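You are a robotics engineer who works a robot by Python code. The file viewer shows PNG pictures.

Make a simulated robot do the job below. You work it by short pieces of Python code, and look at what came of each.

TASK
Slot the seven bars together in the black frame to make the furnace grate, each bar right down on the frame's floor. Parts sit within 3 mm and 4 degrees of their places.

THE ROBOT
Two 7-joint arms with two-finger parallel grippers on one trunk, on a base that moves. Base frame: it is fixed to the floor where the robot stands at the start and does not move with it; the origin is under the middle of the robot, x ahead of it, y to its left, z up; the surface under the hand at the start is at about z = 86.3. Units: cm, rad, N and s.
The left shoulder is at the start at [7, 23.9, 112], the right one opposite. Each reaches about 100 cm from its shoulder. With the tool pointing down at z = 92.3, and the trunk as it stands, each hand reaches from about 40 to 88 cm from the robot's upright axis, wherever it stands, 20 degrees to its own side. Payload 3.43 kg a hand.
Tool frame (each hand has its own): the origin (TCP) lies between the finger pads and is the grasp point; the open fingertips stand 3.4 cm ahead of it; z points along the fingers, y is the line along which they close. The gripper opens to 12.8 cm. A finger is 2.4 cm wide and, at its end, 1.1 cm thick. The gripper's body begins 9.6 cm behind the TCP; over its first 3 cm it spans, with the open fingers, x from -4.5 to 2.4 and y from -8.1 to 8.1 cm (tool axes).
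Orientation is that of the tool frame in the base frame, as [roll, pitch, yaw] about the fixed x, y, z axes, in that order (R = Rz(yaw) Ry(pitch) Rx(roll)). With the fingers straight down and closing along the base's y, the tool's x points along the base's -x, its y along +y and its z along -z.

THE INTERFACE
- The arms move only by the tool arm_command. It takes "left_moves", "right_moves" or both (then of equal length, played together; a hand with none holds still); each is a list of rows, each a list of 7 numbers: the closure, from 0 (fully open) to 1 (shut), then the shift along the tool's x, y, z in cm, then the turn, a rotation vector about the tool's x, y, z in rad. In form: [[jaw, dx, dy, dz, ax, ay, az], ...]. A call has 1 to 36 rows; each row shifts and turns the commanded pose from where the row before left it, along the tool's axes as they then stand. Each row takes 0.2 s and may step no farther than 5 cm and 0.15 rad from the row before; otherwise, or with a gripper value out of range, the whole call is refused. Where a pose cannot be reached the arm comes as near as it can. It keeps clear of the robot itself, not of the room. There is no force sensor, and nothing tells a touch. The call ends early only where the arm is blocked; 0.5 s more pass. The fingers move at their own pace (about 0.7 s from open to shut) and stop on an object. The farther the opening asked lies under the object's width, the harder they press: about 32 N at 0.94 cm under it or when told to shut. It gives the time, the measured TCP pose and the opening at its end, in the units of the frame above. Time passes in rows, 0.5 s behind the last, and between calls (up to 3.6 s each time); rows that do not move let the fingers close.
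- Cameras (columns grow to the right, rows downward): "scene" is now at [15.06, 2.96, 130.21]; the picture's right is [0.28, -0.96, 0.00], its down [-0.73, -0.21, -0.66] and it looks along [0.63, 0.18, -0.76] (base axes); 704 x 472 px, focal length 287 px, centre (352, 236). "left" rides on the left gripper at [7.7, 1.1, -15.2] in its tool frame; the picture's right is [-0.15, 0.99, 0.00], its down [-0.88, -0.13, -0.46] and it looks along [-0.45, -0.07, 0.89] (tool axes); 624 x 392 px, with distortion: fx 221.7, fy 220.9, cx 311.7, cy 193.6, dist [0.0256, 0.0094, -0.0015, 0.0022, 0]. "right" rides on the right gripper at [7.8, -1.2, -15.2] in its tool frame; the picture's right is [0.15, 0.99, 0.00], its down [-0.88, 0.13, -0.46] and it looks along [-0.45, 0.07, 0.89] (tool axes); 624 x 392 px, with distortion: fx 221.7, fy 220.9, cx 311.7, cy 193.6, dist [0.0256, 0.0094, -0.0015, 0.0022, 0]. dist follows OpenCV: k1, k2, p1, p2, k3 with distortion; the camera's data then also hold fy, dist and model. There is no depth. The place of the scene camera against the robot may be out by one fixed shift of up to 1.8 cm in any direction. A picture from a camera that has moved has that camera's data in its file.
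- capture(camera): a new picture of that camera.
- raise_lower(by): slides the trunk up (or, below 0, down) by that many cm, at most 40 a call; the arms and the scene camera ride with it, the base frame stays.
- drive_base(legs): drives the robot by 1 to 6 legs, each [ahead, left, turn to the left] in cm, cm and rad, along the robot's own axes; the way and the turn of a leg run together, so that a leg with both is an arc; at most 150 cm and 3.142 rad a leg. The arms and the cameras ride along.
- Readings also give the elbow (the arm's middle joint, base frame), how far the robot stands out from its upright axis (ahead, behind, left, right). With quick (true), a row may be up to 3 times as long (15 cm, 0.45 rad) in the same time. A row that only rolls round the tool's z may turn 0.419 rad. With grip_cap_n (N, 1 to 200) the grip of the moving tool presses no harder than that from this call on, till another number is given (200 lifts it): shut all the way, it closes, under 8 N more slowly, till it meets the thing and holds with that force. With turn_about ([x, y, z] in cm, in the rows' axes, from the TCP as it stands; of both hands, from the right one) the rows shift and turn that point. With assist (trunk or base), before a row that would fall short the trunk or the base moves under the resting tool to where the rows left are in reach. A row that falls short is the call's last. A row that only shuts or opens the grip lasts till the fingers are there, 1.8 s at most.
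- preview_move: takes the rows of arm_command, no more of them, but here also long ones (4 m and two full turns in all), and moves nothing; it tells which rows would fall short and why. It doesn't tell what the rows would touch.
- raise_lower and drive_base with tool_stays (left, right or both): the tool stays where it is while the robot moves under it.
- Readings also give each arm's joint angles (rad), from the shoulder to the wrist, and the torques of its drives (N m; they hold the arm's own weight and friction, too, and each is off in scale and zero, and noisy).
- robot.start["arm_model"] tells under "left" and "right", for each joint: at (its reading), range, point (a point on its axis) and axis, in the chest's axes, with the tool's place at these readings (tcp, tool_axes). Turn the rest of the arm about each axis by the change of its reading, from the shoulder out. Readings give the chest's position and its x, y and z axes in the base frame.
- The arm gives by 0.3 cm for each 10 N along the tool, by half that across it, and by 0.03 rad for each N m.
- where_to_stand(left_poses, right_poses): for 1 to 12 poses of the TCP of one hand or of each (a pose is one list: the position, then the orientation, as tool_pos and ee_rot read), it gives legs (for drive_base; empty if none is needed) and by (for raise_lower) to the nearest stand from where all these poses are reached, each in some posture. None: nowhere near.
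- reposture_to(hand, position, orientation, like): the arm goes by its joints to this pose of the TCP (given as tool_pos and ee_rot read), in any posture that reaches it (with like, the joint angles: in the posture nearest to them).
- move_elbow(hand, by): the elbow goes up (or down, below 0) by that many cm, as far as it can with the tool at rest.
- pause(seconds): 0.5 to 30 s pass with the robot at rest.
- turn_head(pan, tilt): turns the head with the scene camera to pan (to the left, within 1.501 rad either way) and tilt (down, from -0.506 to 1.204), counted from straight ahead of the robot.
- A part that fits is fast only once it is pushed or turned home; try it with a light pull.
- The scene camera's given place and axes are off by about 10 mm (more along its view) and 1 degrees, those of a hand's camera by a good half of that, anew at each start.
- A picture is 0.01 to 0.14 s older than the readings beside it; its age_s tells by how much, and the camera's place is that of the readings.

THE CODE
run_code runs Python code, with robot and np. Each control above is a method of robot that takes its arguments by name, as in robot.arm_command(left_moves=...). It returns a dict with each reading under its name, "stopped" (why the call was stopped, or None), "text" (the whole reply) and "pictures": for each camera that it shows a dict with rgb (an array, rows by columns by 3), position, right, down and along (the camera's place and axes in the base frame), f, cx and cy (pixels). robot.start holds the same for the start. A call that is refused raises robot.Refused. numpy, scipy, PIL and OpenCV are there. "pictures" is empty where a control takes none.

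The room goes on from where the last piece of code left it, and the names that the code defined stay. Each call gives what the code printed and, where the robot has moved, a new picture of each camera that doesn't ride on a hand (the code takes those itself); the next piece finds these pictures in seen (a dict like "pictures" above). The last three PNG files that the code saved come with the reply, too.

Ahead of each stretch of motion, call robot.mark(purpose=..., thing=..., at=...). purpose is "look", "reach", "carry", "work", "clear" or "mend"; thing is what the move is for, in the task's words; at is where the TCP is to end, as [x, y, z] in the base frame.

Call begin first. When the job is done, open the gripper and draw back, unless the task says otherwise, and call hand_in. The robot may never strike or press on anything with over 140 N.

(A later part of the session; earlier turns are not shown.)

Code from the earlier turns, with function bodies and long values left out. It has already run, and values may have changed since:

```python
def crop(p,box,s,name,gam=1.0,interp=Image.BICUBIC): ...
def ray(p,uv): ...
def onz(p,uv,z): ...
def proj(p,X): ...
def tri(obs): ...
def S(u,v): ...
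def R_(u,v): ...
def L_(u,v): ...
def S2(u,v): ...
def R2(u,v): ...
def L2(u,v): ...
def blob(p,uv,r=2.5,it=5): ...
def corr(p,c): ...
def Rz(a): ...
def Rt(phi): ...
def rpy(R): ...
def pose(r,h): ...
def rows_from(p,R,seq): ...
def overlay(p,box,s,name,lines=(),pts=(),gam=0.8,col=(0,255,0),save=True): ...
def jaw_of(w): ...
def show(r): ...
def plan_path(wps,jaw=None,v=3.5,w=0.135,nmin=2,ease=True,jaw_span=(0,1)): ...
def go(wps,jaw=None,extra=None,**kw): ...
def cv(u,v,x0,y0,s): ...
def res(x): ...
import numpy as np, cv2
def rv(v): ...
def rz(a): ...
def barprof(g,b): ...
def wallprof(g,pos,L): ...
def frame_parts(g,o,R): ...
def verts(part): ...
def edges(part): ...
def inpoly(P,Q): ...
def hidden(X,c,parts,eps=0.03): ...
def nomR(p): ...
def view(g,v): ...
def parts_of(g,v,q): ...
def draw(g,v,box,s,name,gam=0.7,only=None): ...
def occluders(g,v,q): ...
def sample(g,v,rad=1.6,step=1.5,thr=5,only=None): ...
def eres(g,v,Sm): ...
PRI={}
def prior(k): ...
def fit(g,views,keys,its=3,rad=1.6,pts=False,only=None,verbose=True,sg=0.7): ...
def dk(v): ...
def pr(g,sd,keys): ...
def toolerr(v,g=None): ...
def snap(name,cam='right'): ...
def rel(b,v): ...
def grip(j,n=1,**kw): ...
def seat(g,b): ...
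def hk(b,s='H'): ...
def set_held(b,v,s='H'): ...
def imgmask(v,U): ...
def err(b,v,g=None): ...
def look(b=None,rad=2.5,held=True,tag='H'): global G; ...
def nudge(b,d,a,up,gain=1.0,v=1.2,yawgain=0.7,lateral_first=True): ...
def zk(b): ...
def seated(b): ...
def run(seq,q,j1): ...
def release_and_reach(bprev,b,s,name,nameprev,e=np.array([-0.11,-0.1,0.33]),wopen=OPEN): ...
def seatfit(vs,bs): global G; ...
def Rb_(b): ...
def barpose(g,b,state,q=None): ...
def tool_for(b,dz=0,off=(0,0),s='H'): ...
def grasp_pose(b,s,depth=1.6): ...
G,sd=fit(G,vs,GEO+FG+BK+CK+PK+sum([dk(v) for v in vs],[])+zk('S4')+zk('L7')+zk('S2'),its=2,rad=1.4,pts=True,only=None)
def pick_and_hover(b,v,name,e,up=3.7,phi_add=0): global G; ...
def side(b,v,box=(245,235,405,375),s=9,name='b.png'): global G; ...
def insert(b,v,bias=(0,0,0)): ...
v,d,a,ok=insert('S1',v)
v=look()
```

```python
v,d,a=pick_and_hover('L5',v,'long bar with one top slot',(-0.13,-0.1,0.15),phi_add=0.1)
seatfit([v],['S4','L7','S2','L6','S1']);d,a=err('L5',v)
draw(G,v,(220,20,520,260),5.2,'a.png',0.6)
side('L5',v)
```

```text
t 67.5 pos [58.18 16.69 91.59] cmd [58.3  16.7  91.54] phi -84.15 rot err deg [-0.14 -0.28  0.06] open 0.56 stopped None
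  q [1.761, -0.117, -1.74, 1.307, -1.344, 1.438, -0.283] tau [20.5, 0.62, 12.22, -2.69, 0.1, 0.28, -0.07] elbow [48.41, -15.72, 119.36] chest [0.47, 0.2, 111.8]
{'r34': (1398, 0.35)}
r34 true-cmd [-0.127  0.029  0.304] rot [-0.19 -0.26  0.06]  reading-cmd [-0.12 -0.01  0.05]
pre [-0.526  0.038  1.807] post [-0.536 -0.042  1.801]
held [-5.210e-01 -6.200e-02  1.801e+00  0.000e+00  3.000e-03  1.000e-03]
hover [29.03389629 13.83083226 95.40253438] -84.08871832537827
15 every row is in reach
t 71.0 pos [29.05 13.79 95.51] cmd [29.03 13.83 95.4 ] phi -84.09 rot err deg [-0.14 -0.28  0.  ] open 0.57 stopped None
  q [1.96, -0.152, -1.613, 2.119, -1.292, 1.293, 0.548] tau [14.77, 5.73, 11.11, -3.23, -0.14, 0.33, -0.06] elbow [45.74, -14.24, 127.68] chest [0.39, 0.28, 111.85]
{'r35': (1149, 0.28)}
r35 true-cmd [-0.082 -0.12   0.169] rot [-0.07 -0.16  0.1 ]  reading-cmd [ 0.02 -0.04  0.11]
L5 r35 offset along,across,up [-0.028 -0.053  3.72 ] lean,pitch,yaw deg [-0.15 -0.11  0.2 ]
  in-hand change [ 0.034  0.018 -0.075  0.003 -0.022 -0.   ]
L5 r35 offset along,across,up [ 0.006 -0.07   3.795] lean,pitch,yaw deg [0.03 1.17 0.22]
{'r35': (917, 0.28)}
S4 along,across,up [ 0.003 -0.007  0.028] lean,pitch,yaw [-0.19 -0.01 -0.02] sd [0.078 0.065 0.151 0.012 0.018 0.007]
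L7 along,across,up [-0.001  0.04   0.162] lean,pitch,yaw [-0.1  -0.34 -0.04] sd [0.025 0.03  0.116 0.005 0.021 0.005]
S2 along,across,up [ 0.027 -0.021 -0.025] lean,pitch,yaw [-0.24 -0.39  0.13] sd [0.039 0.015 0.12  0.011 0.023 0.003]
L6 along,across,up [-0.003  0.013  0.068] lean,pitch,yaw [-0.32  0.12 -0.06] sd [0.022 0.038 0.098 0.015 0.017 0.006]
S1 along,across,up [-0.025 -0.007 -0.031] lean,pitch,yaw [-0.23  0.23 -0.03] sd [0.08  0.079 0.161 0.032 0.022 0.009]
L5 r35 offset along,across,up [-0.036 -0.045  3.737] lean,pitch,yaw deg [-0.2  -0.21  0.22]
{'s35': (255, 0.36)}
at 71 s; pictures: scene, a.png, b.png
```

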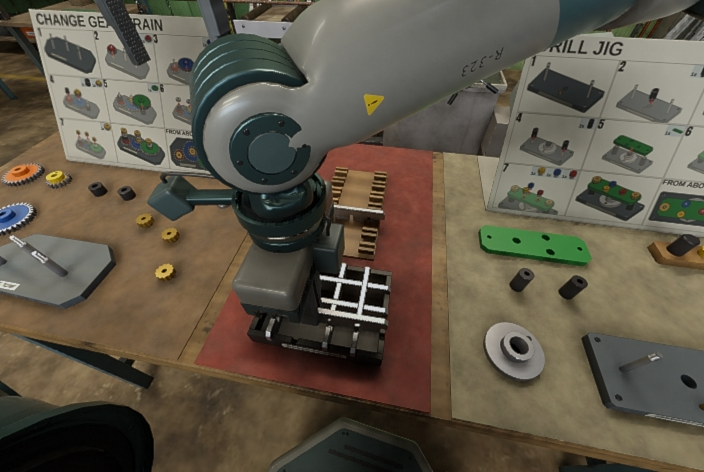

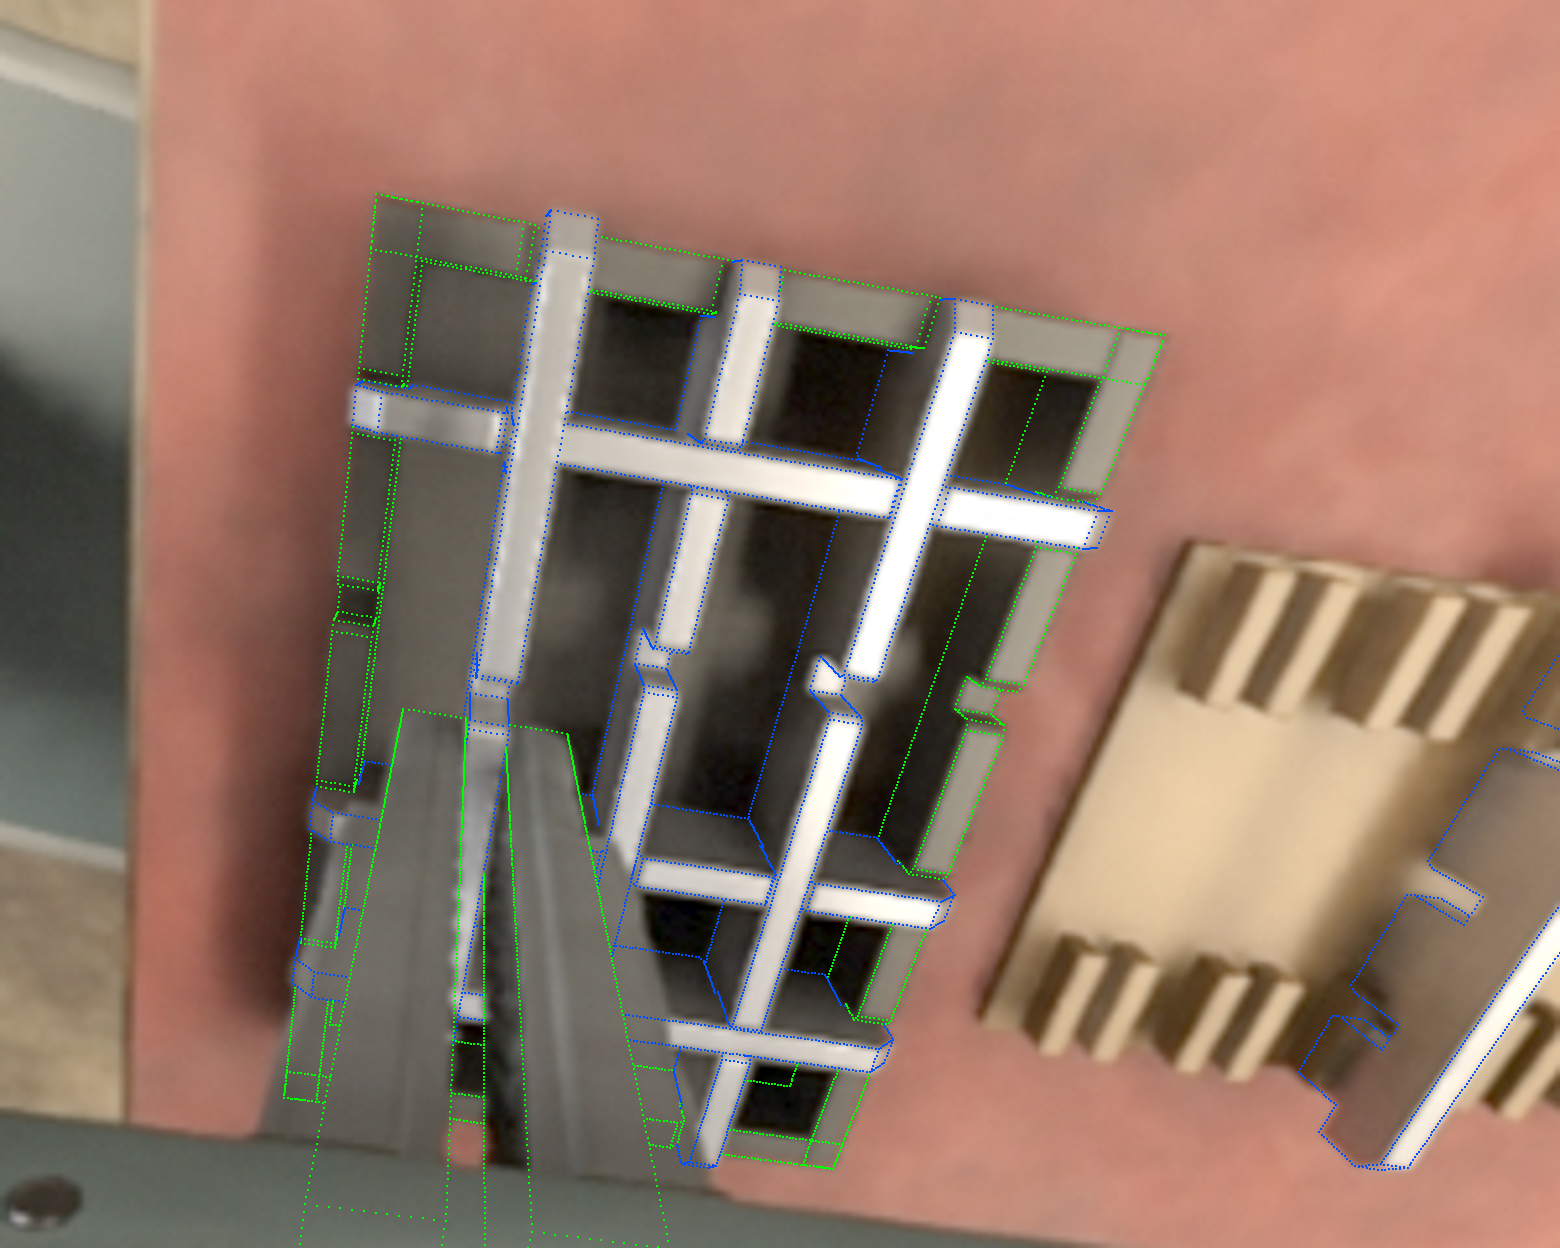

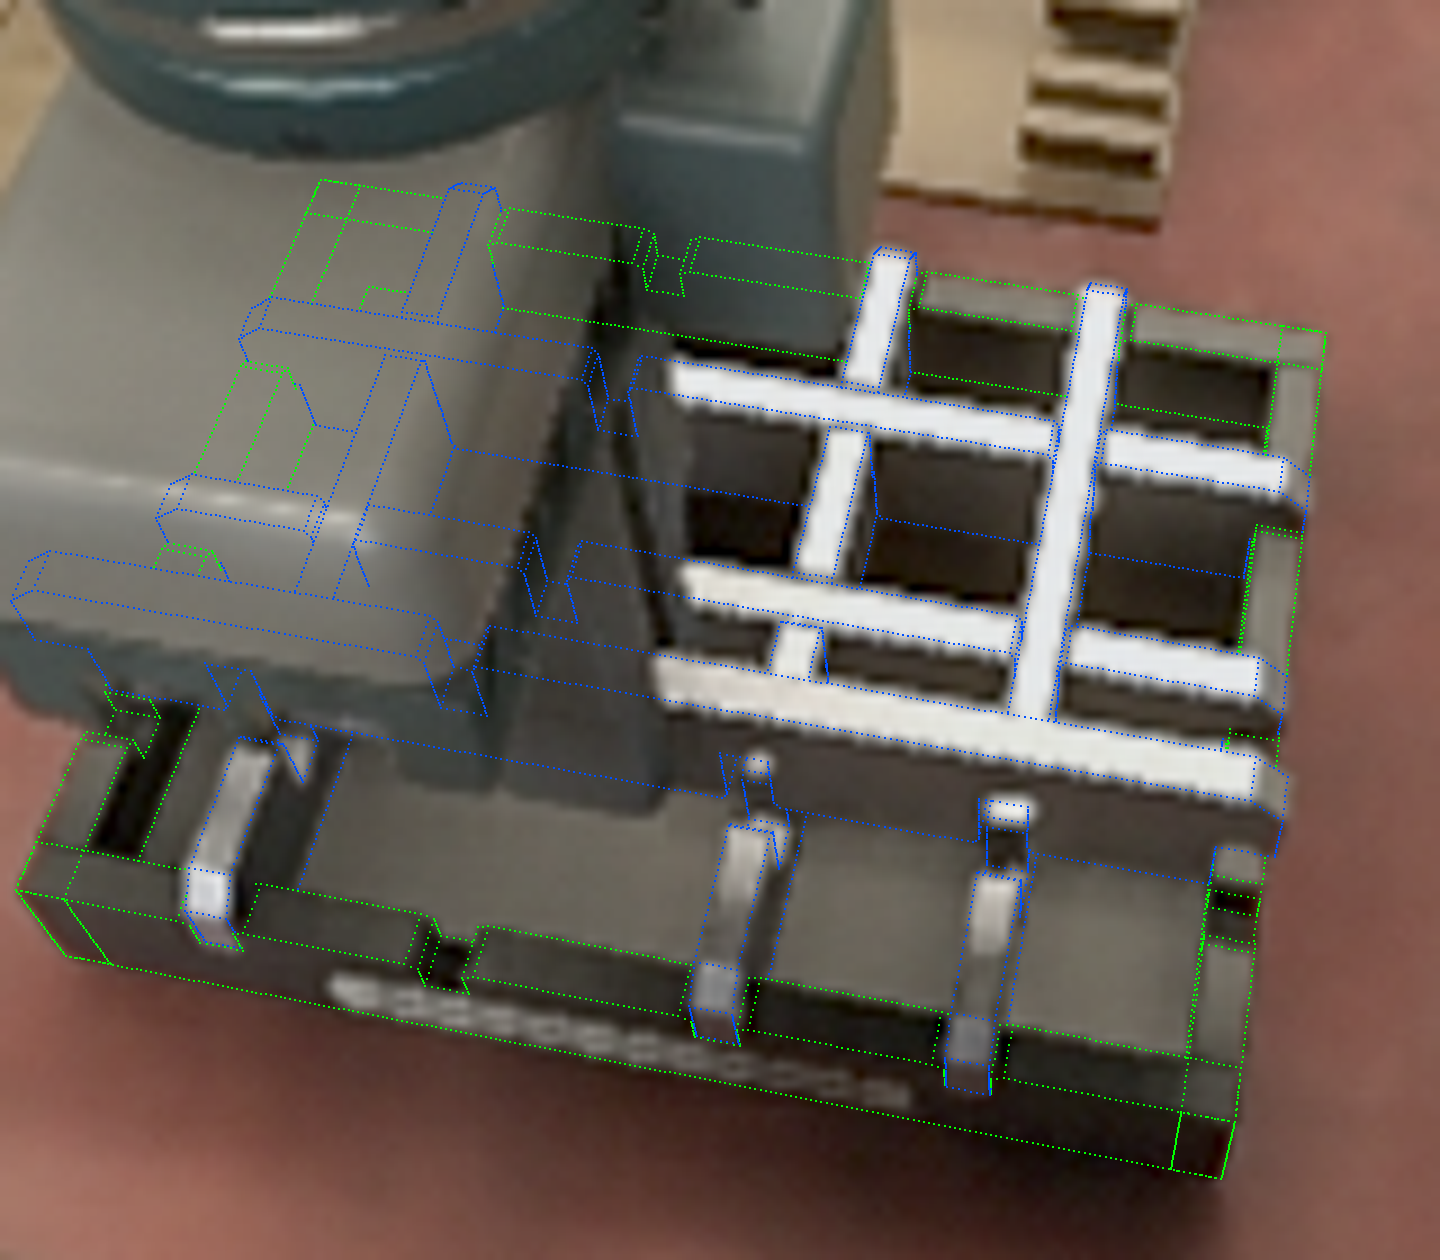

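```python
v,d,a,ok=insert('L5',v);print(ok)
draw(G,v,(220,20,520,260),5.2,'a.png',0.6)
side('L5',v)
```

```text
L5 r35 offset along,across,up [-0.036 -0.045  3.737] lean,pitch,yaw deg [-0.2  -0.21  0.22]
t 72.2 pos [28.92 13.66 94.24] cmd [28.98 13.85 94.12] phi -84.22 rot err deg [-0.14 -0.28  0.25] open 0.57 stopped None
  q [1.944, -0.159, -1.635, 2.126, -1.319, 1.281, 0.56] tau [14.92, 5.49, 11.79, -3.58, -0.13, 0.3, -0.01] elbow [46.06, -13.9, 127.03] chest [0.38, 0.29, 111.85]
{'r36': (1169, 0.27)}
r36 true-cmd [-0.081 -0.121  0.24 ] rot [-0.1  -0.2   0.24]  reading-cmd [-0.06 -0.19  0.12]
L5 r36 offset along,across,up [-2.000e-03 -6.000e-03  2.503e+00] lean,pitch,yaw deg [-0.18 -0.08  0.21]
  in-hand change [ 0.035  0.02  -0.067  0.004 -0.021 -0.001]
L5 r36 offset along,across,up [ 0.033 -0.025  2.571] lean,pitch,yaw deg [0.06 1.15 0.24]
t 73.5 pos [28.87 13.76 92.53] cmd [28.97 13.85 92.46] phi -84.3 rot err deg [-0.09 -0.22 -0.13] open 0.57 stopped None
  q [1.922, -0.169, -1.669, 2.131, -1.356, 1.264, 0.581] tau [15.45, 6.58, 11.16, -2.65, -0.18, 0.36, 0.04] elbow [46.16, -13.35, 126.02] chest [0.38, 0.29, 111.84]
{'r37': (1259, 0.27)}
r37 true-cmd [-0.063 -0.11   0.202] rot [-0.06 -0.09 -0.11]  reading-cmd [-0.1  -0.09  0.07]
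L5 r37 offset along,across,up [ 0.009 -0.009  0.812] lean,pitch,yaw deg [-0.08 -0.13 -0.22]
  in-hand change [ 0.037  0.015 -0.065  0.002 -0.022 -0.   ]
L5 r37 offset along,across,up [ 0.045 -0.024  0.877] lean,pitch,yaw deg [ 0.06  1.16 -0.21]
t 74.5 pos [28.87 13.73 91.68] cmd [28.97 13.85 91.45] phi -84.3 rot err deg [-0.05 -0.1  -0.13] open 0.57 stopped None
  q [1.909, -0.175, -1.684, 2.136, -1.377, 1.253, 0.588] tau [13.63, 4.35, 9.54, -2.18, 0.41, 0.09, 0.03] elbow [46.61, -13.16, 125.39] chest [0.39, 0.29, 111.86]
{'r38': (1317, 0.27)}
r38 true-cmd [-0.099 -0.147  0.357] rot [0.   0.02 0.08]  reading-cmd [-0.1  -0.12  0.23]
L5 r38 offset along,across,up [-0.029  0.038 -0.046] lean,pitch,yaw deg [ 0.02 -0.2  -0.03]
  in-hand change [ 0.024  0.014 -0.1    0.004 -0.01  -0.002]
L5 r38 offset along,across,up [-0.005  0.024  0.055] lean,pitch,yaw deg [0.22 0.36 0.1 ]
True
{'s38': (288, 0.35)}
at 74 s; pictures: scene, a.png, b.png
```

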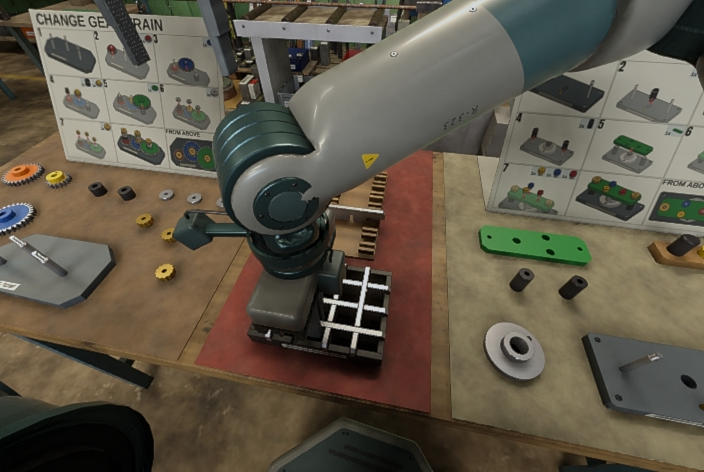

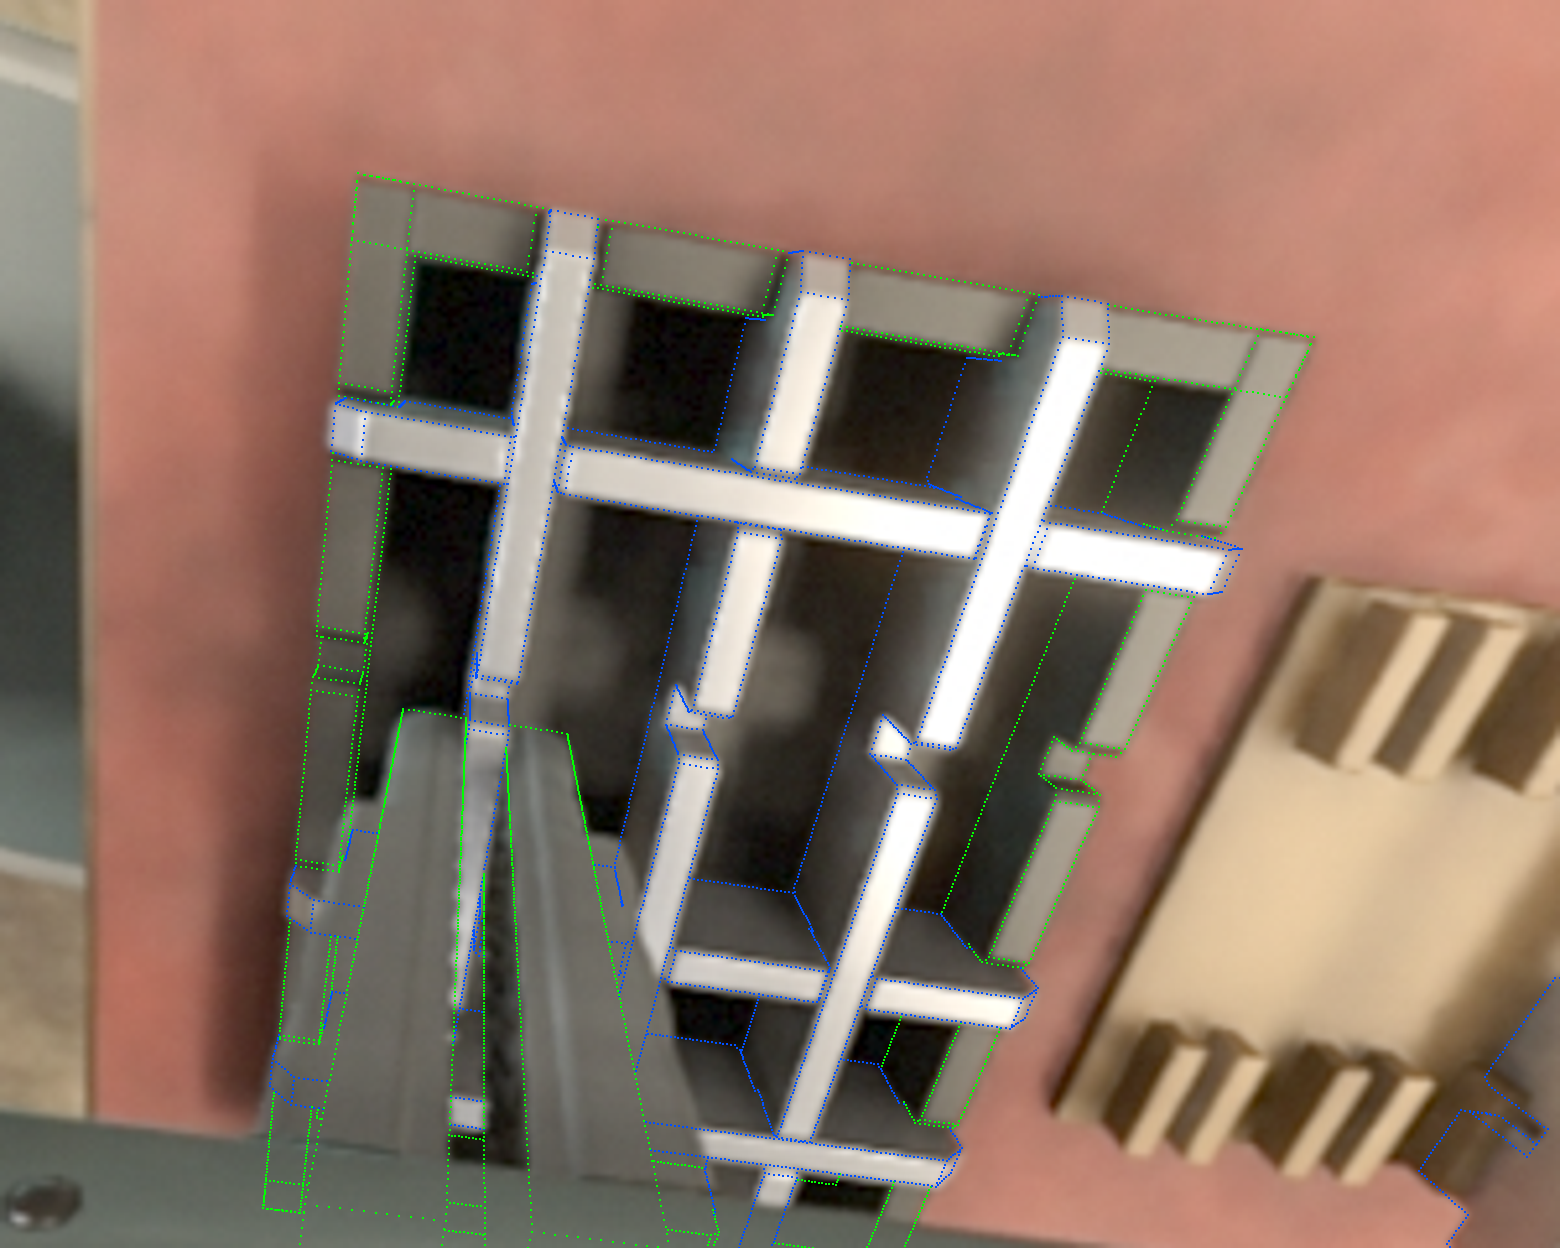

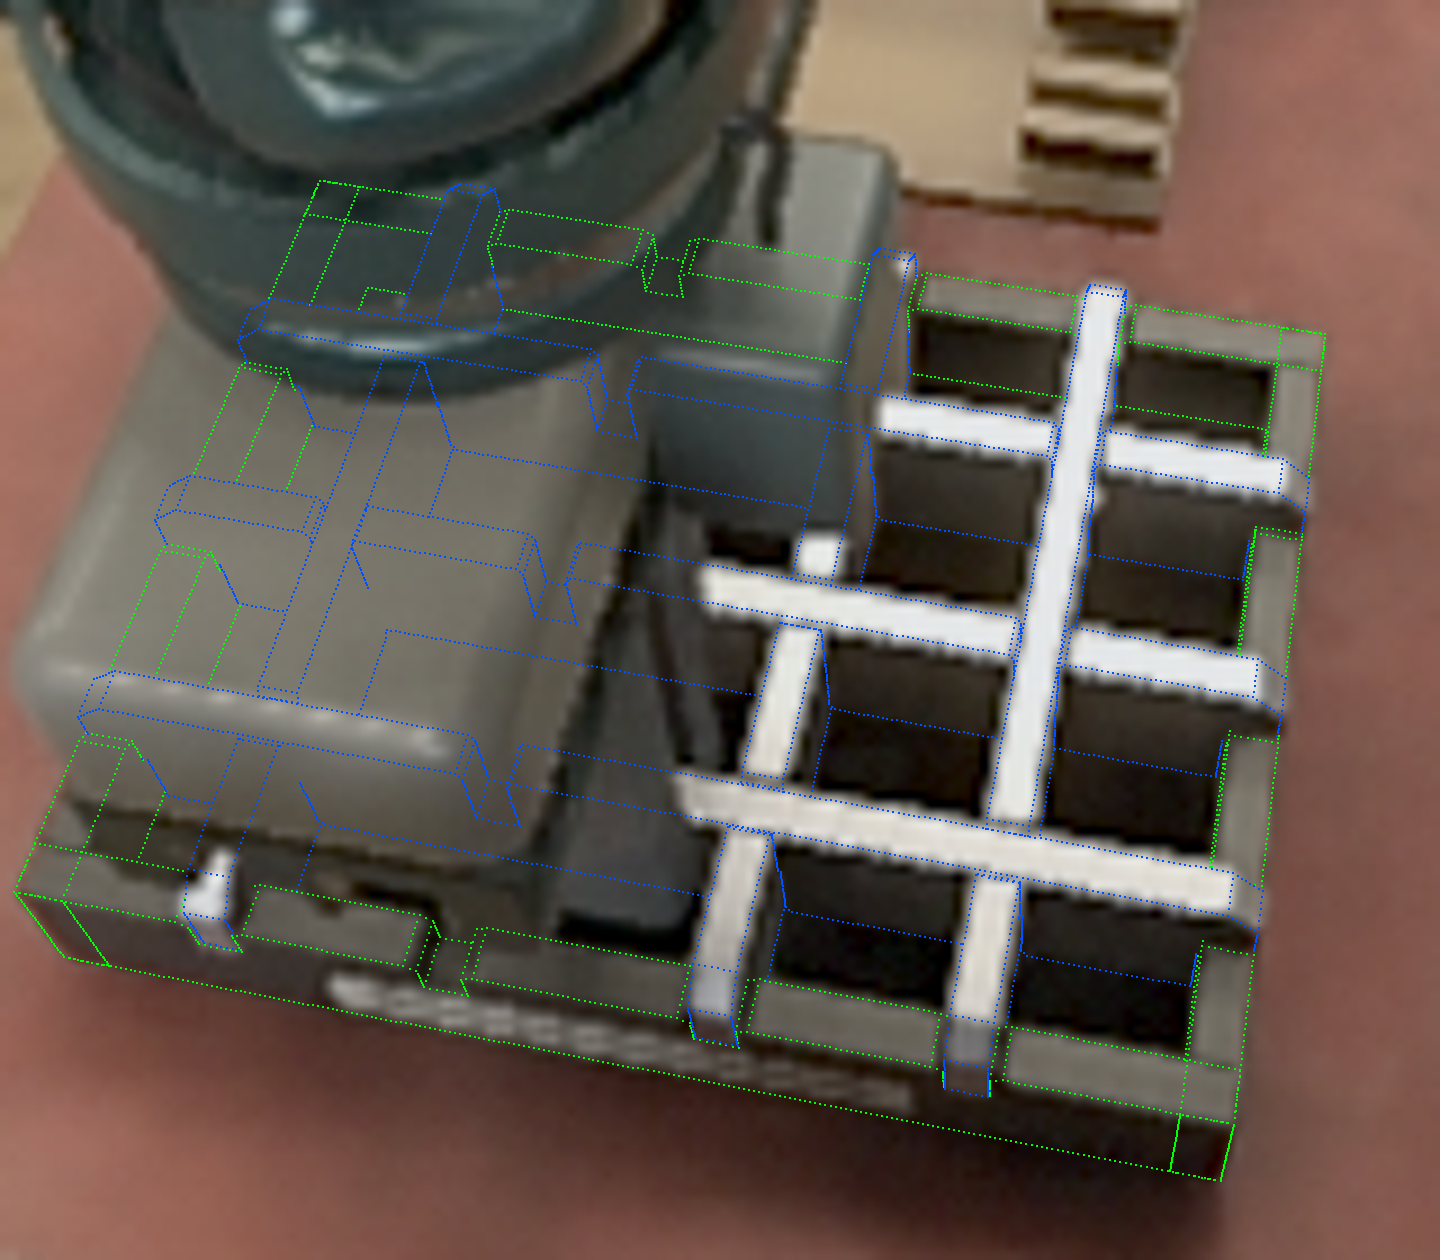

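```python
r=release_and_reach('L5','S3',1.40,'short bar with three bottom slots','long bar with one top slot',e=np.array([-0.13,-0.08,0.3]),wopen=1.5)
v=look();rel('S3',v)
seatfit([v],['S4','L7','S2','L6','S1','L5'])
G,sd=fit(G,[v],dk(v),its=3,rad=1.5,only=['w','floor','S','L']);rel('S3',v)
draw(G,v,(0,0,480,245),3.3,'a.png')
```

```text
t 75.1 pos [28.78 13.84 91.48] cmd [28.97 13.85 91.45] phi -84.3 rot err deg [-0.05 -0.1  -0.13] open 1.48 stopped None
  q [1.908, -0.176, -1.688, 2.135, -1.379, 1.253, 0.59] tau [14.83, 5.43, 10.9, -3.04, -0.09, 0.38, -0.06] elbow [46.48, -13.26, 125.42] chest [0.36, 0.29, 111.84]
12 every row is in reach
t 78.0 pos [51.26 16.66 91.67] cmd [51.48 16.86 91.55] phi -84.12 rot err deg [ 0.07 -0.09 -0.19] open 2.29 stopped None
  q [1.784, -0.091, -1.731, 1.541, -1.358, 1.4, -0.073] tau [19.43, 3.59, 11.71, -2.73, -0.09, 0.21, 0.01] elbow [48.37, -16.86, 120.62] chest [0.46, 0.28, 112.03]
{'r39': (1926, 0.41)}
r39 true-cmd [-0.149 -0.171  0.248] rot [ 0.18 -0.17 -0.07]  reading-cmd [-0.22 -0.2   0.12]
fingertip centre in bar frame (s,w,z) [ 1.321 -0.009 -1.652] tool x, z in bar frame [ 1.     -0.      0.0028] [ 0.0028 -0.0085 -1.    ]
{'r39': (1958, 0.28)}
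S4 along,across,up [0.047 0.015 0.042] lean,pitch,yaw [-0.    0.04 -0.23] sd [0.063 0.041 0.069 0.01  0.008 0.004]
L7 along,across,up [-0.019  0.     0.072] lean,pitch,yaw [-1.68 -0.41  0.18] sd [0.01  0.038 0.038 0.009 0.006 0.006]
S2 along,across,up [-0.127 -0.051 -0.398] lean,pitch,yaw [ 1.31 -0.79 -0.24] sd [0.083 0.026 0.156 0.017 0.022 0.004]
L6 along,across,up [-0.023 -0.068  0.082] lean,pitch,yaw [-0.22 -0.13 -0.14] sd [0.009 0.031 0.039 0.007 0.006 0.005]
S1 along,across,up [0.015 0.052 0.044] lean,pitch,yaw [-1.38 -0.   -0.11] sd [0.063 0.059 0.075 0.018 0.006 0.004]
L5 along,across,up [-0.006 -0.033  0.056] lean,pitch,yaw [ 2.   -0.03 -0.16] sd [0.021 0.065 0.055 0.01  0.005 0.006]
{'r39': (2074, 0.3)}
fingertip centre in bar frame (s,w,z) [ 1.286 -0.016 -1.688] tool x, z in bar frame [ 1.     -0.0021  0.0013] [ 0.0013 -0.0068 -1.    ]
at 78 s; pictures: scene, a.png
```

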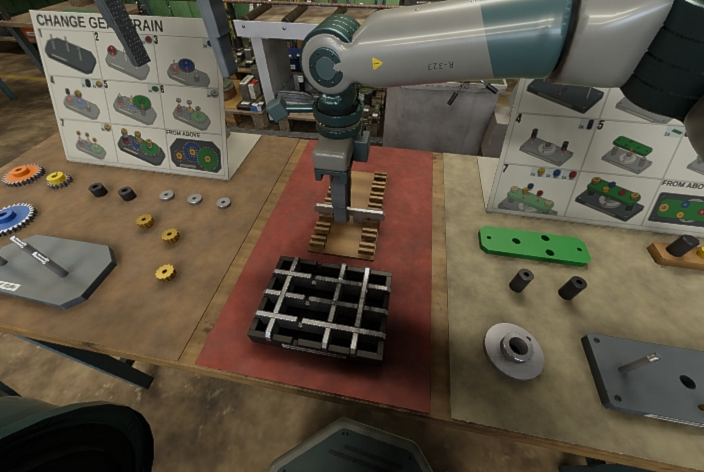

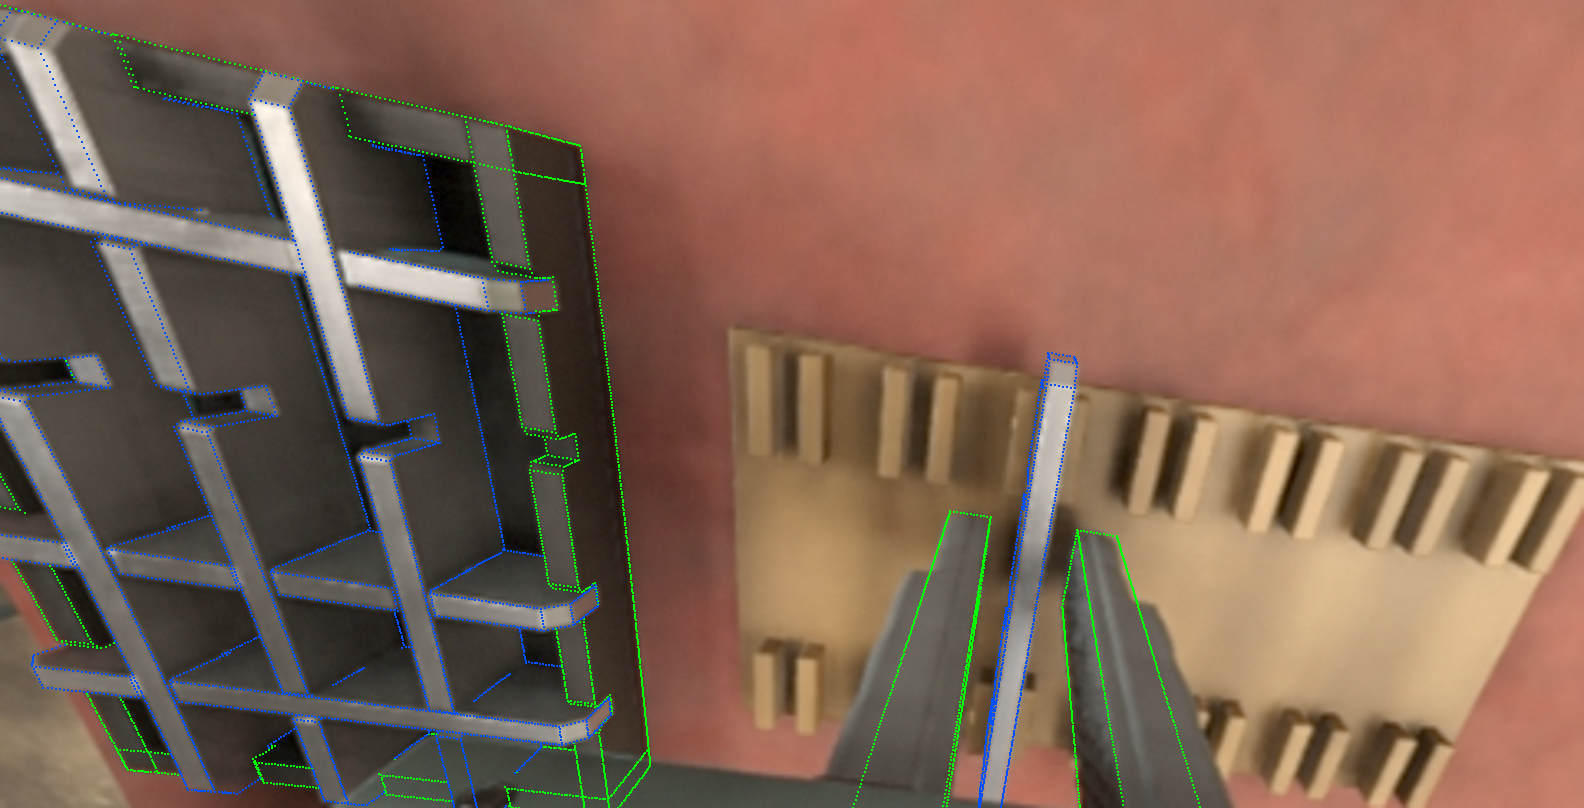

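```python
placed=['S4','L7','S2','L6','S1','L5']
for b in placed:
    for i,k in enumerate(zk(b)): G[k]=0.;PRI[k]=(0,[0.04,0.04,0.1,0.012,0.006,0.004][i])
vs=['r35','r38','r29','r39']
G,sd=fit(G,vs,sum([zk(b) for b in placed],[])+sum([dk(x) for x in vs],[]),its=3,rad=1.6,only=['w','floor']+placed)
for b in placed: print(b,np.array([G[k] for k in zk(b)[:3]]).round(3),np.degrees([G[k] for k in zk(b)[3:]]).round(2))
toolerr('r39');rel('S3','r39')
old=[G['S3x'],G['S3y'],G['S3a']]
G,sd=fit(G,['r39'],['S3x','S3y','S3a'],its=3,rad=1.8,only=['S3']);print(old);pr(G,sd,['S3x','S3y','S3a']);rel('S3','r39')
draw(G,'r39',(260,90,380,245),9,'a.png')
```

```text
{'r35': (977, 0.3), 'r38': (1152, 0.28), 'r29': (1423, 0.24), 'r39': (2153, 0.27)}
S4 [ 0.011 -0.01  -0.014] [-0.03 -0.1  -0.08]
L7 [-0.011 -0.002 -0.   ] [-0.32  0.04 -0.12]
S2 [ 0.018 -0.008 -0.035] [-0.09 -0.14 -0.05]
L6 [-0.018 -0.01   0.007] [-0.2  -0.   -0.03]
S1 [-0.011  0.013 -0.019] [-0.52  0.01 -0.05]
L5 [-0.008 -0.005  0.028] [ 1.    0.07 -0.05]
r39 true-cmd [-0.141 -0.193  0.191] rot [ 0.06 -0.06 -0.17]  reading-cmd [-0.22 -0.2   0.12]
fingertip centre in bar frame (s,w,z) [ 1.292 -0.009 -1.709] tool x, z in bar frame [ 1.0e+00 -1.8e-03  9.0e-04] [ 9.0e-04 -6.4e-03 -1.0e+00]
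{'r39': (92, 0.19)}
[np.float64(51.41439271956396), np.float64(15.489533274103), np.float64(0.10136759794689812)]
S3x=51.407±0.008, S3y=15.530±0.023, S3a=0.0975±0.0020
fingertip centre in bar frame (s,w,z) [ 1.251 -0.007 -1.709] tool x, z in bar frame [1.0e+00 2.1e-03 9.0e-04] [ 9.0e-04 -6.4e-03 -1.0e+00]
at 78 s; pictures: a.png
```

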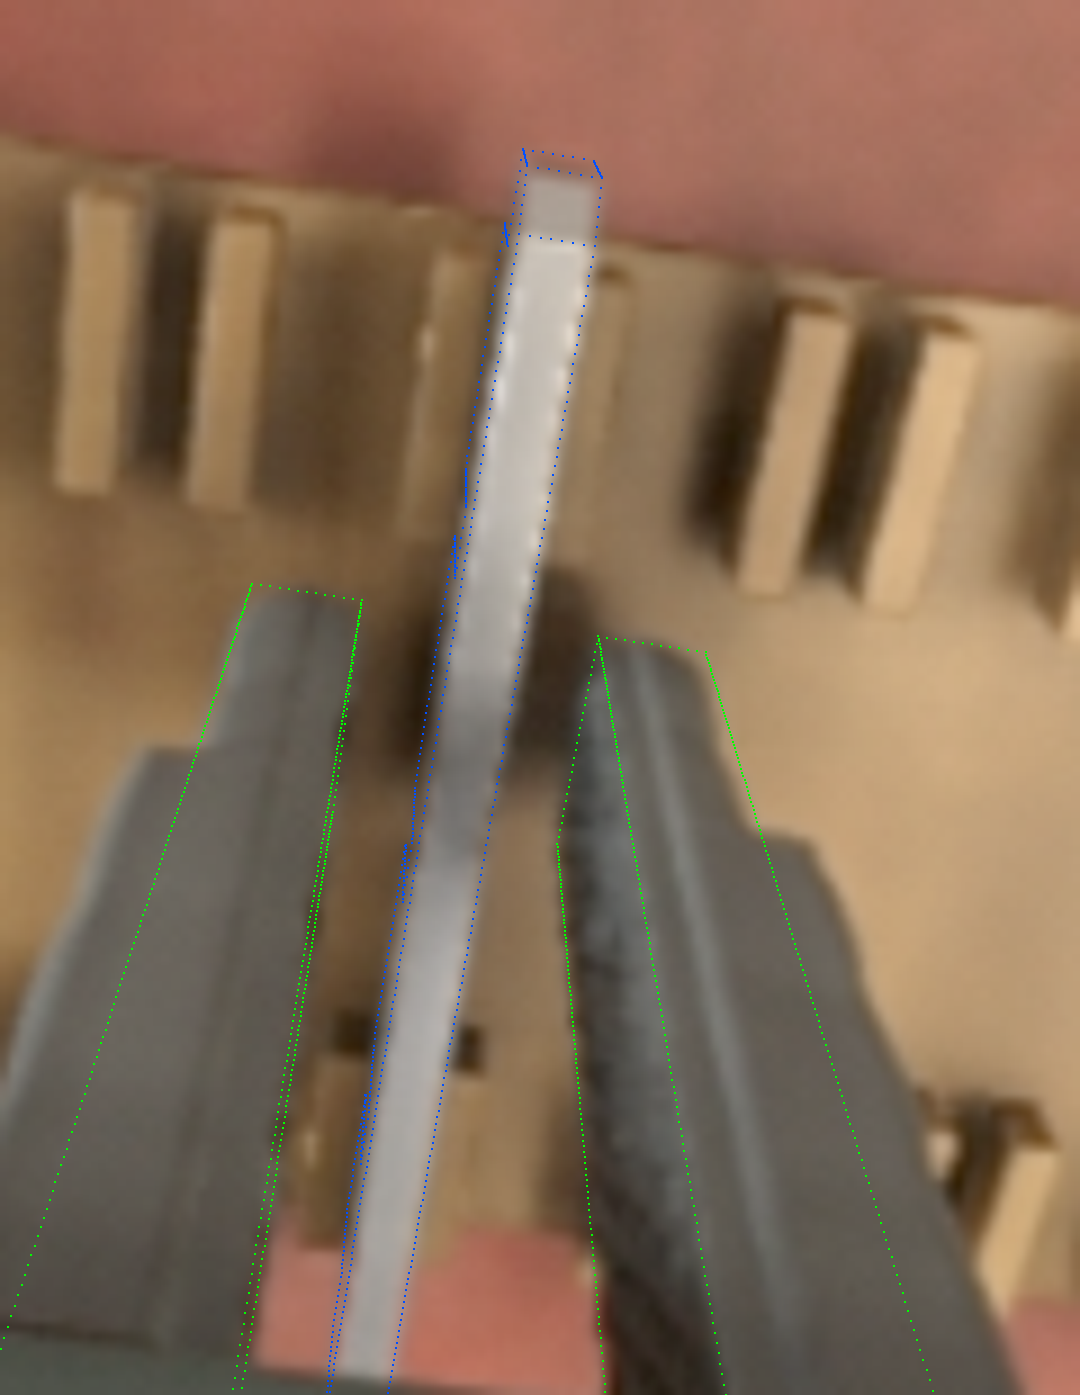

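```python
G['S3x'],G['S3y'],G['S3a']=old
v,d,a=pick_and_hover('S3','r39','short bar with three bottom slots',(-0.24,-0.11,0.27),phi_add=-0.05)
draw(G,v,(180,40,480,260),5.2,'a.png',0.6)
side('S3',v)
```

```text
t 78.5 pos [51.28 16.71 91.67] cmd [51.48 16.86 91.55] phi -84.12 rot err deg [ 0.07 -0.09 -0.19] open 0.53 stopped None
  q [1.784, -0.093, -1.731, 1.539, -1.356, 1.4, -0.075] tau [18.97, 1.62, 12.1, -3.25, 0.11, 0.37, -0.02] elbow [48.56, -16.94, 120.79] chest [0.46, 0.28, 112.03]
{'r40': (2121, 0.26)}
r40 true-cmd [-0.122 -0.144  0.199] rot [ 0.04 -0.07 -0.17]  reading-cmd [-0.2  -0.15  0.12]
pre [-1.181 -0.042  1.695] post [-1.226 -0.067  1.704]
held [-1.195e+00 -6.900e-02  1.702e+00  0.000e+00 -1.000e-03 -0.000e+00]
hover [33.84646117 16.33438805 95.18416157] -174.2739063944388
16 every row is in reach
t 82.5 pos [33.65 16.23 95.34] cmd [33.85 16.33 95.18] phi -174.27 rot err deg [ 0.16 -0.1   0.06] open 0.56 stopped None
  q [2.124, -0.178, -1.791, 1.969, -1.148, 1.094, 1.881] tau [15.28, 9.66, 9.75, -4.77, -0.04, 0.43, -0.07] elbow [42.8, -13.52, 133.45] chest [0.39, 0.21, 111.88]
{'r41': (1442, 0.22)}
r41 true-cmd [-0.262 -0.083  0.215] rot [ 0.14  0.18 -0.01]  reading-cmd [-0.2  -0.1   0.16]
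S3 r41 offset along,across,up [-0.024  0.034  3.649] lean,pitch,yaw deg [ 0.16  0.22 -0.06]
  in-hand change [ 0.028 -0.003  0.034 -0.002 -0.002  0.001]
S3 r41 offset along,across,up [0.004 0.037 3.615] lean,pitch,yaw deg [ 0.04  0.32 -0.14]
{'s41': (336, 0.33)}
at 82 s; pictures: scene, a.png, b.png
```

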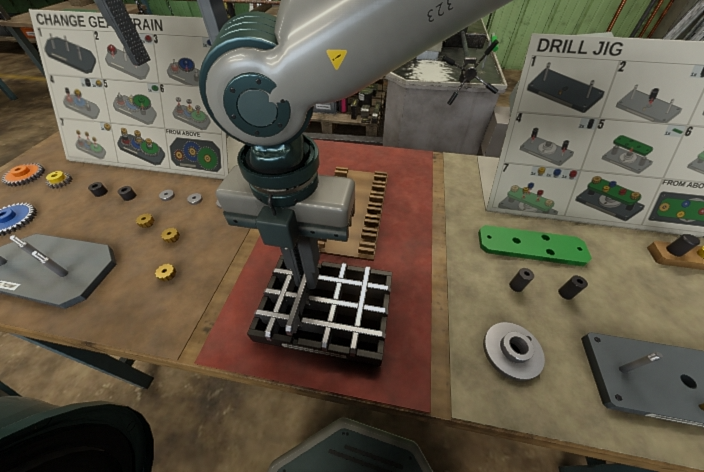

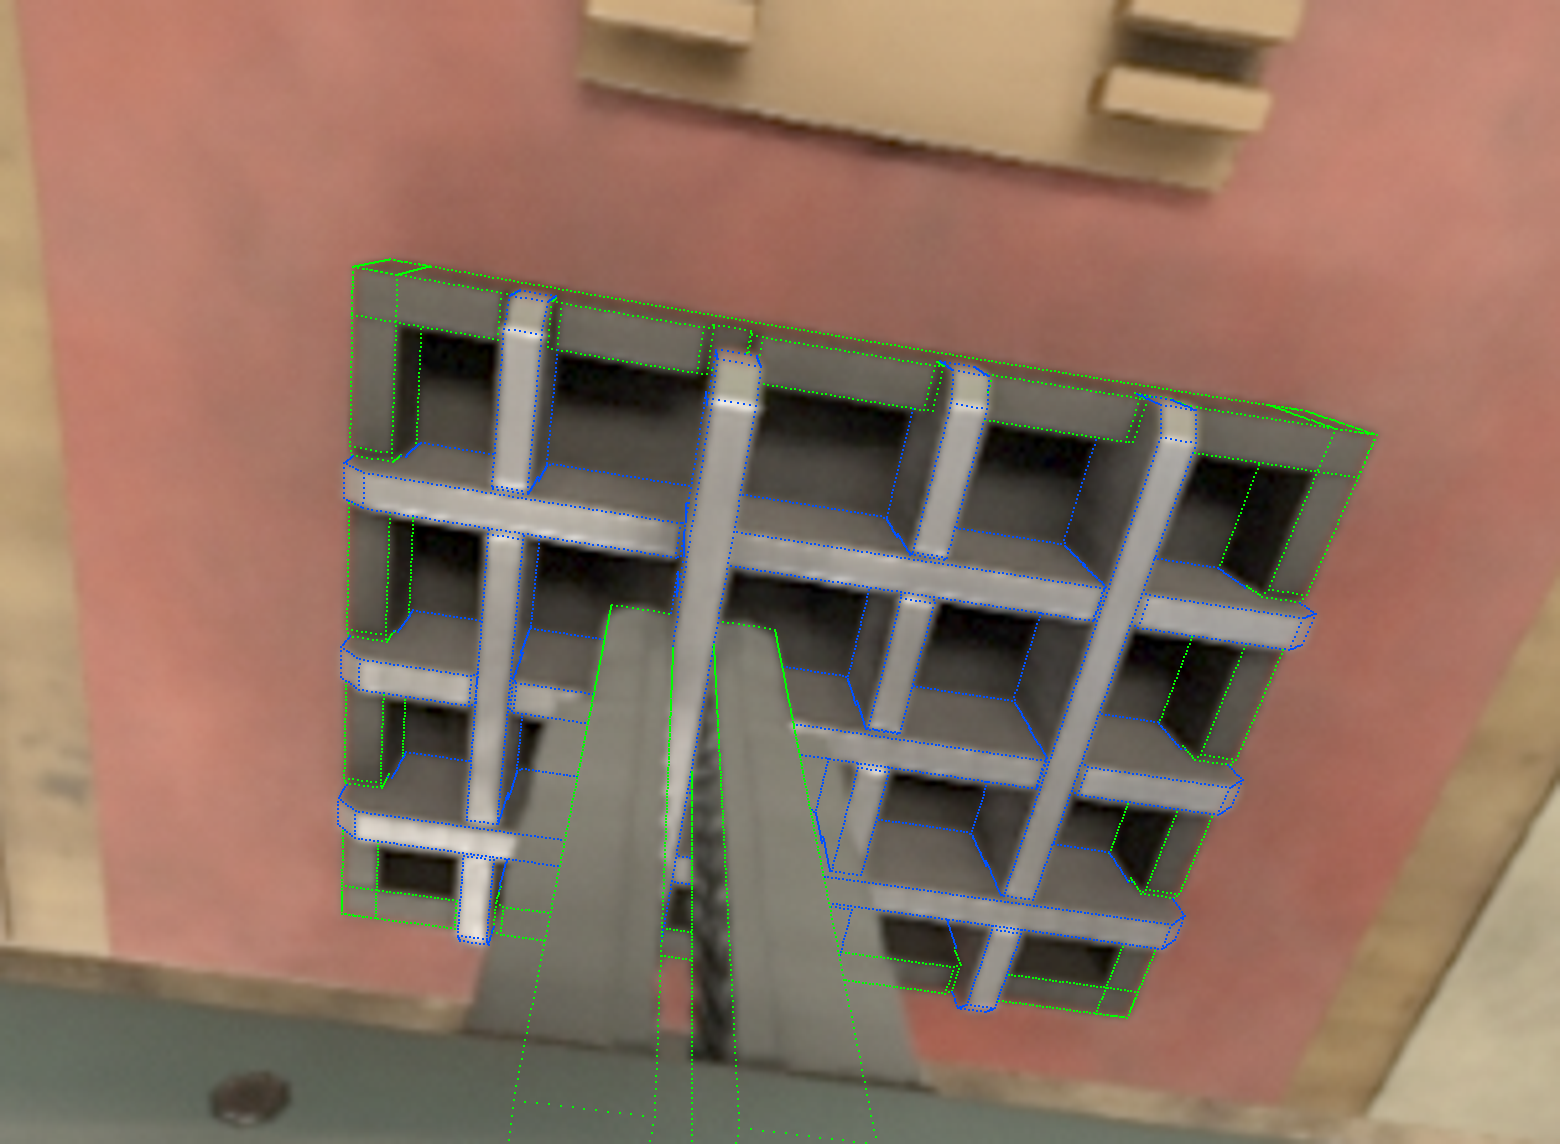

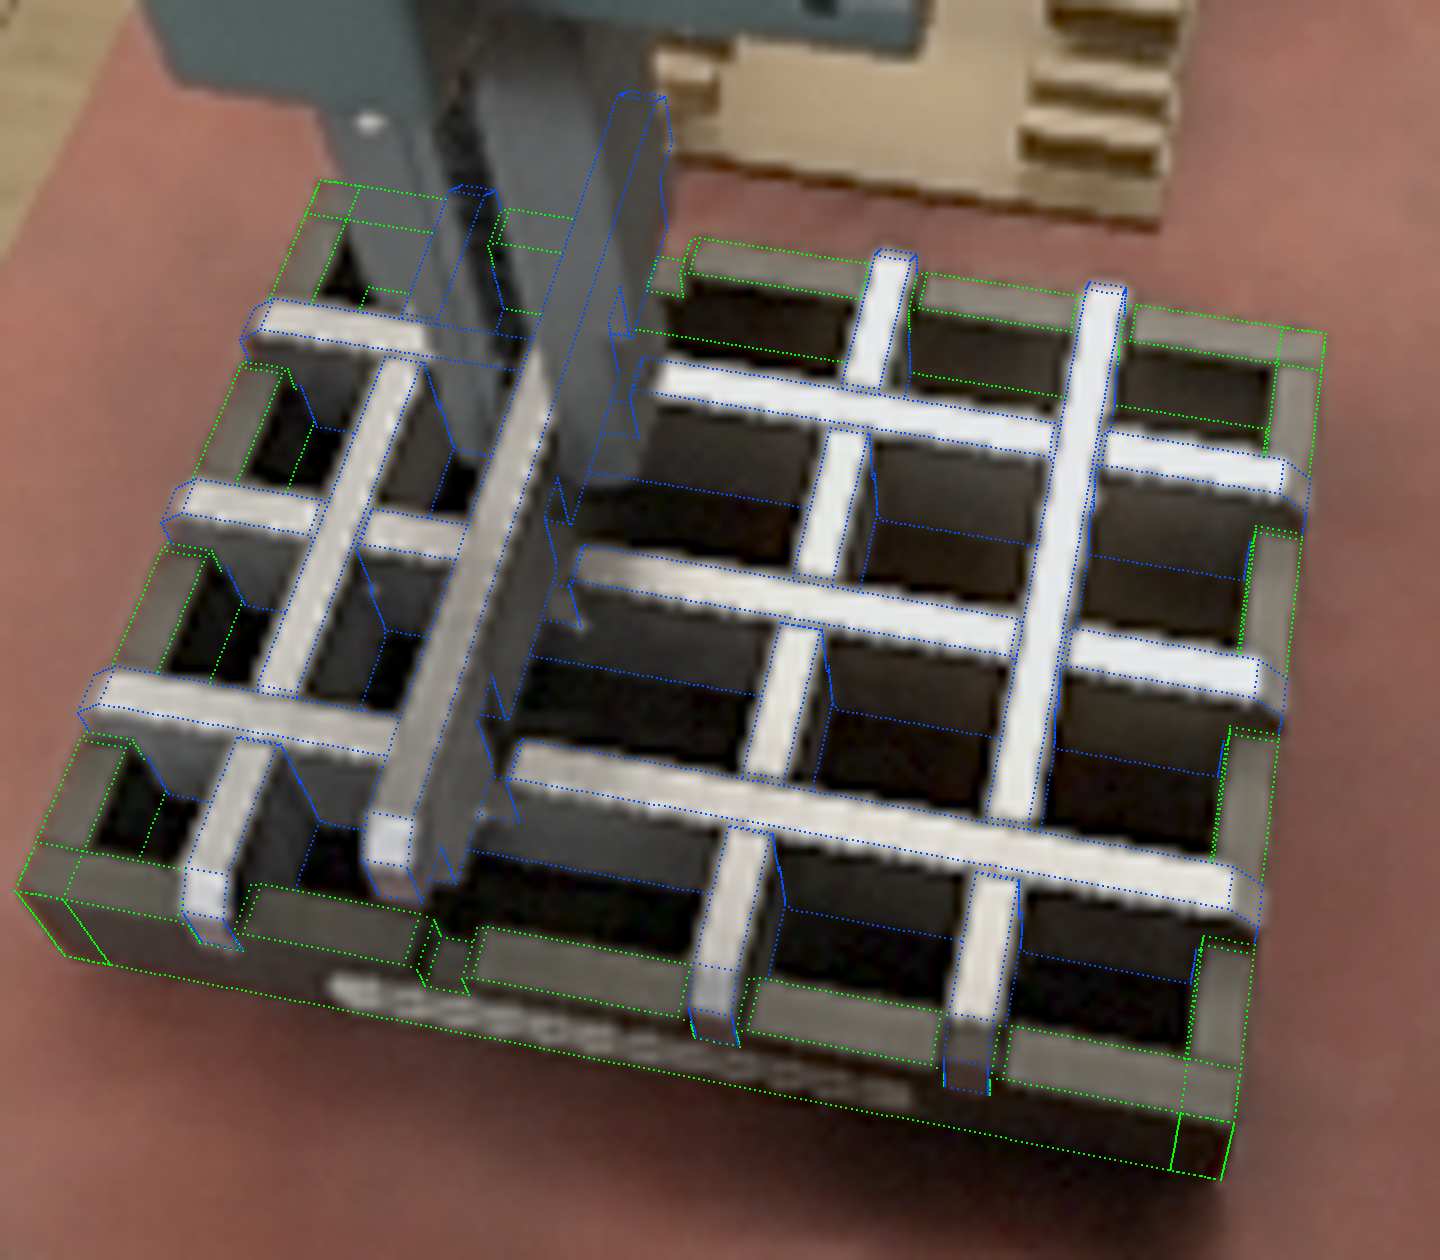

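```python
v,d,a,ok=insert('S3',v);print(ok)
draw(G,v,(180,40,480,260),5.2,'a.png',0.6)
side('S3',v)
```

```text
S3 r41 offset along,across,up [-0.024  0.034  3.649] lean,pitch,yaw deg [ 0.16  0.22 -0.06]
t 83.7 pos [33.75 16.22 93.95] cmd [33.88 16.3  93.99] phi -174.24 rot err deg [ 0.17 -0.16  0.03] open 0.56 stopped None
  q [2.112, -0.187, -1.813, 1.977, -1.175, 1.075, 1.897] tau [15.34, 8.74, 10.15, -5.2, -0.01, 0.49, -0.07] elbow [43.05, -12.83, 132.3] chest [0.39, 0.21, 111.88]
{'r42': (1503, 0.23)}
r42 true-cmd [-0.249 -0.121  0.145] rot [ 0.18 -0.05 -0.07]  reading-cmd [-0.13 -0.08 -0.04]
S3 r42 offset along,across,up [ 0.021 -0.04   2.375] lean,pitch,yaw deg [ 0.18 -0.01 -0.09]
  in-hand change [ 0.026 -0.011  0.035 -0.002 -0.001  0.003]
S3 r42 offset along,across,up [ 0.048 -0.029  2.339] lean,pitch,yaw deg [ 0.08  0.06 -0.25]
t 84.8 pos [33.68 16.19 92.55] cmd [33.86 16.32 92.46] phi -174.2 rot err deg [ 0.11 -0.16 -0.07] open 0.56 stopped None
  q [2.094, -0.199, -1.838, 1.983, -1.203, 1.052, 1.913] tau [15.01, 9.08, 9.51, -3.74, -0.05, 0.38, 0.06] elbow [43.41, -12.51, 131.74] chest [0.4, 0.22, 111.88]
{'r43': (1573, 0.24)}
r43 true-cmd [-0.221 -0.149  0.152] rot [ 0.13  0.09 -0.13]  reading-cmd [-0.18 -0.13  0.09]
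S3 r43 offset along,across,up [ 0.026 -0.046  0.86 ] lean,pitch,yaw deg [ 0.14  0.13 -0.11]
  in-hand change [ 0.027 -0.01   0.031  0.001 -0.003  0.003]
S3 r43 offset along,across,up [ 0.053 -0.036  0.829] lean,pitch,yaw deg [ 0.19  0.3  -0.27]
t 85.8 pos [33.82 16.23 91.52] cmd [33.85 16.34 91.4 ] phi -174.2 rot err deg [ 0.2   0.02 -0.07] open 0.56 stopped None
  q [2.082, -0.204, -1.854, 1.983, -1.218, 1.04, 1.918] tau [14.58, 7.24, 7.56, -4.41, -0.14, 0.66, 0.14] elbow [43.35, -12.16, 131.49] chest [0.38, 0.21, 111.89]
{'r44': (1615, 0.24)}
r44 true-cmd [-0.175 -0.145  0.326] rot [ 0.18  0.16 -0.09]  reading-cmd [-0.03 -0.11  0.12]
S3 r44 offset along,across,up [ 0.06  -0.025 -0.024] lean,pitch,yaw deg [ 0.2   0.2  -0.07]
  in-hand change [ 0.029 -0.015  0.026  0.    -0.002  0.004]
S3 r44 offset along,across,up [ 0.088 -0.01  -0.05 ] lean,pitch,yaw deg [ 0.22  0.29 -0.31]
True
{'s44': (313, 0.34)}
at 86 s; pictures: scene, a.png, b.png
```

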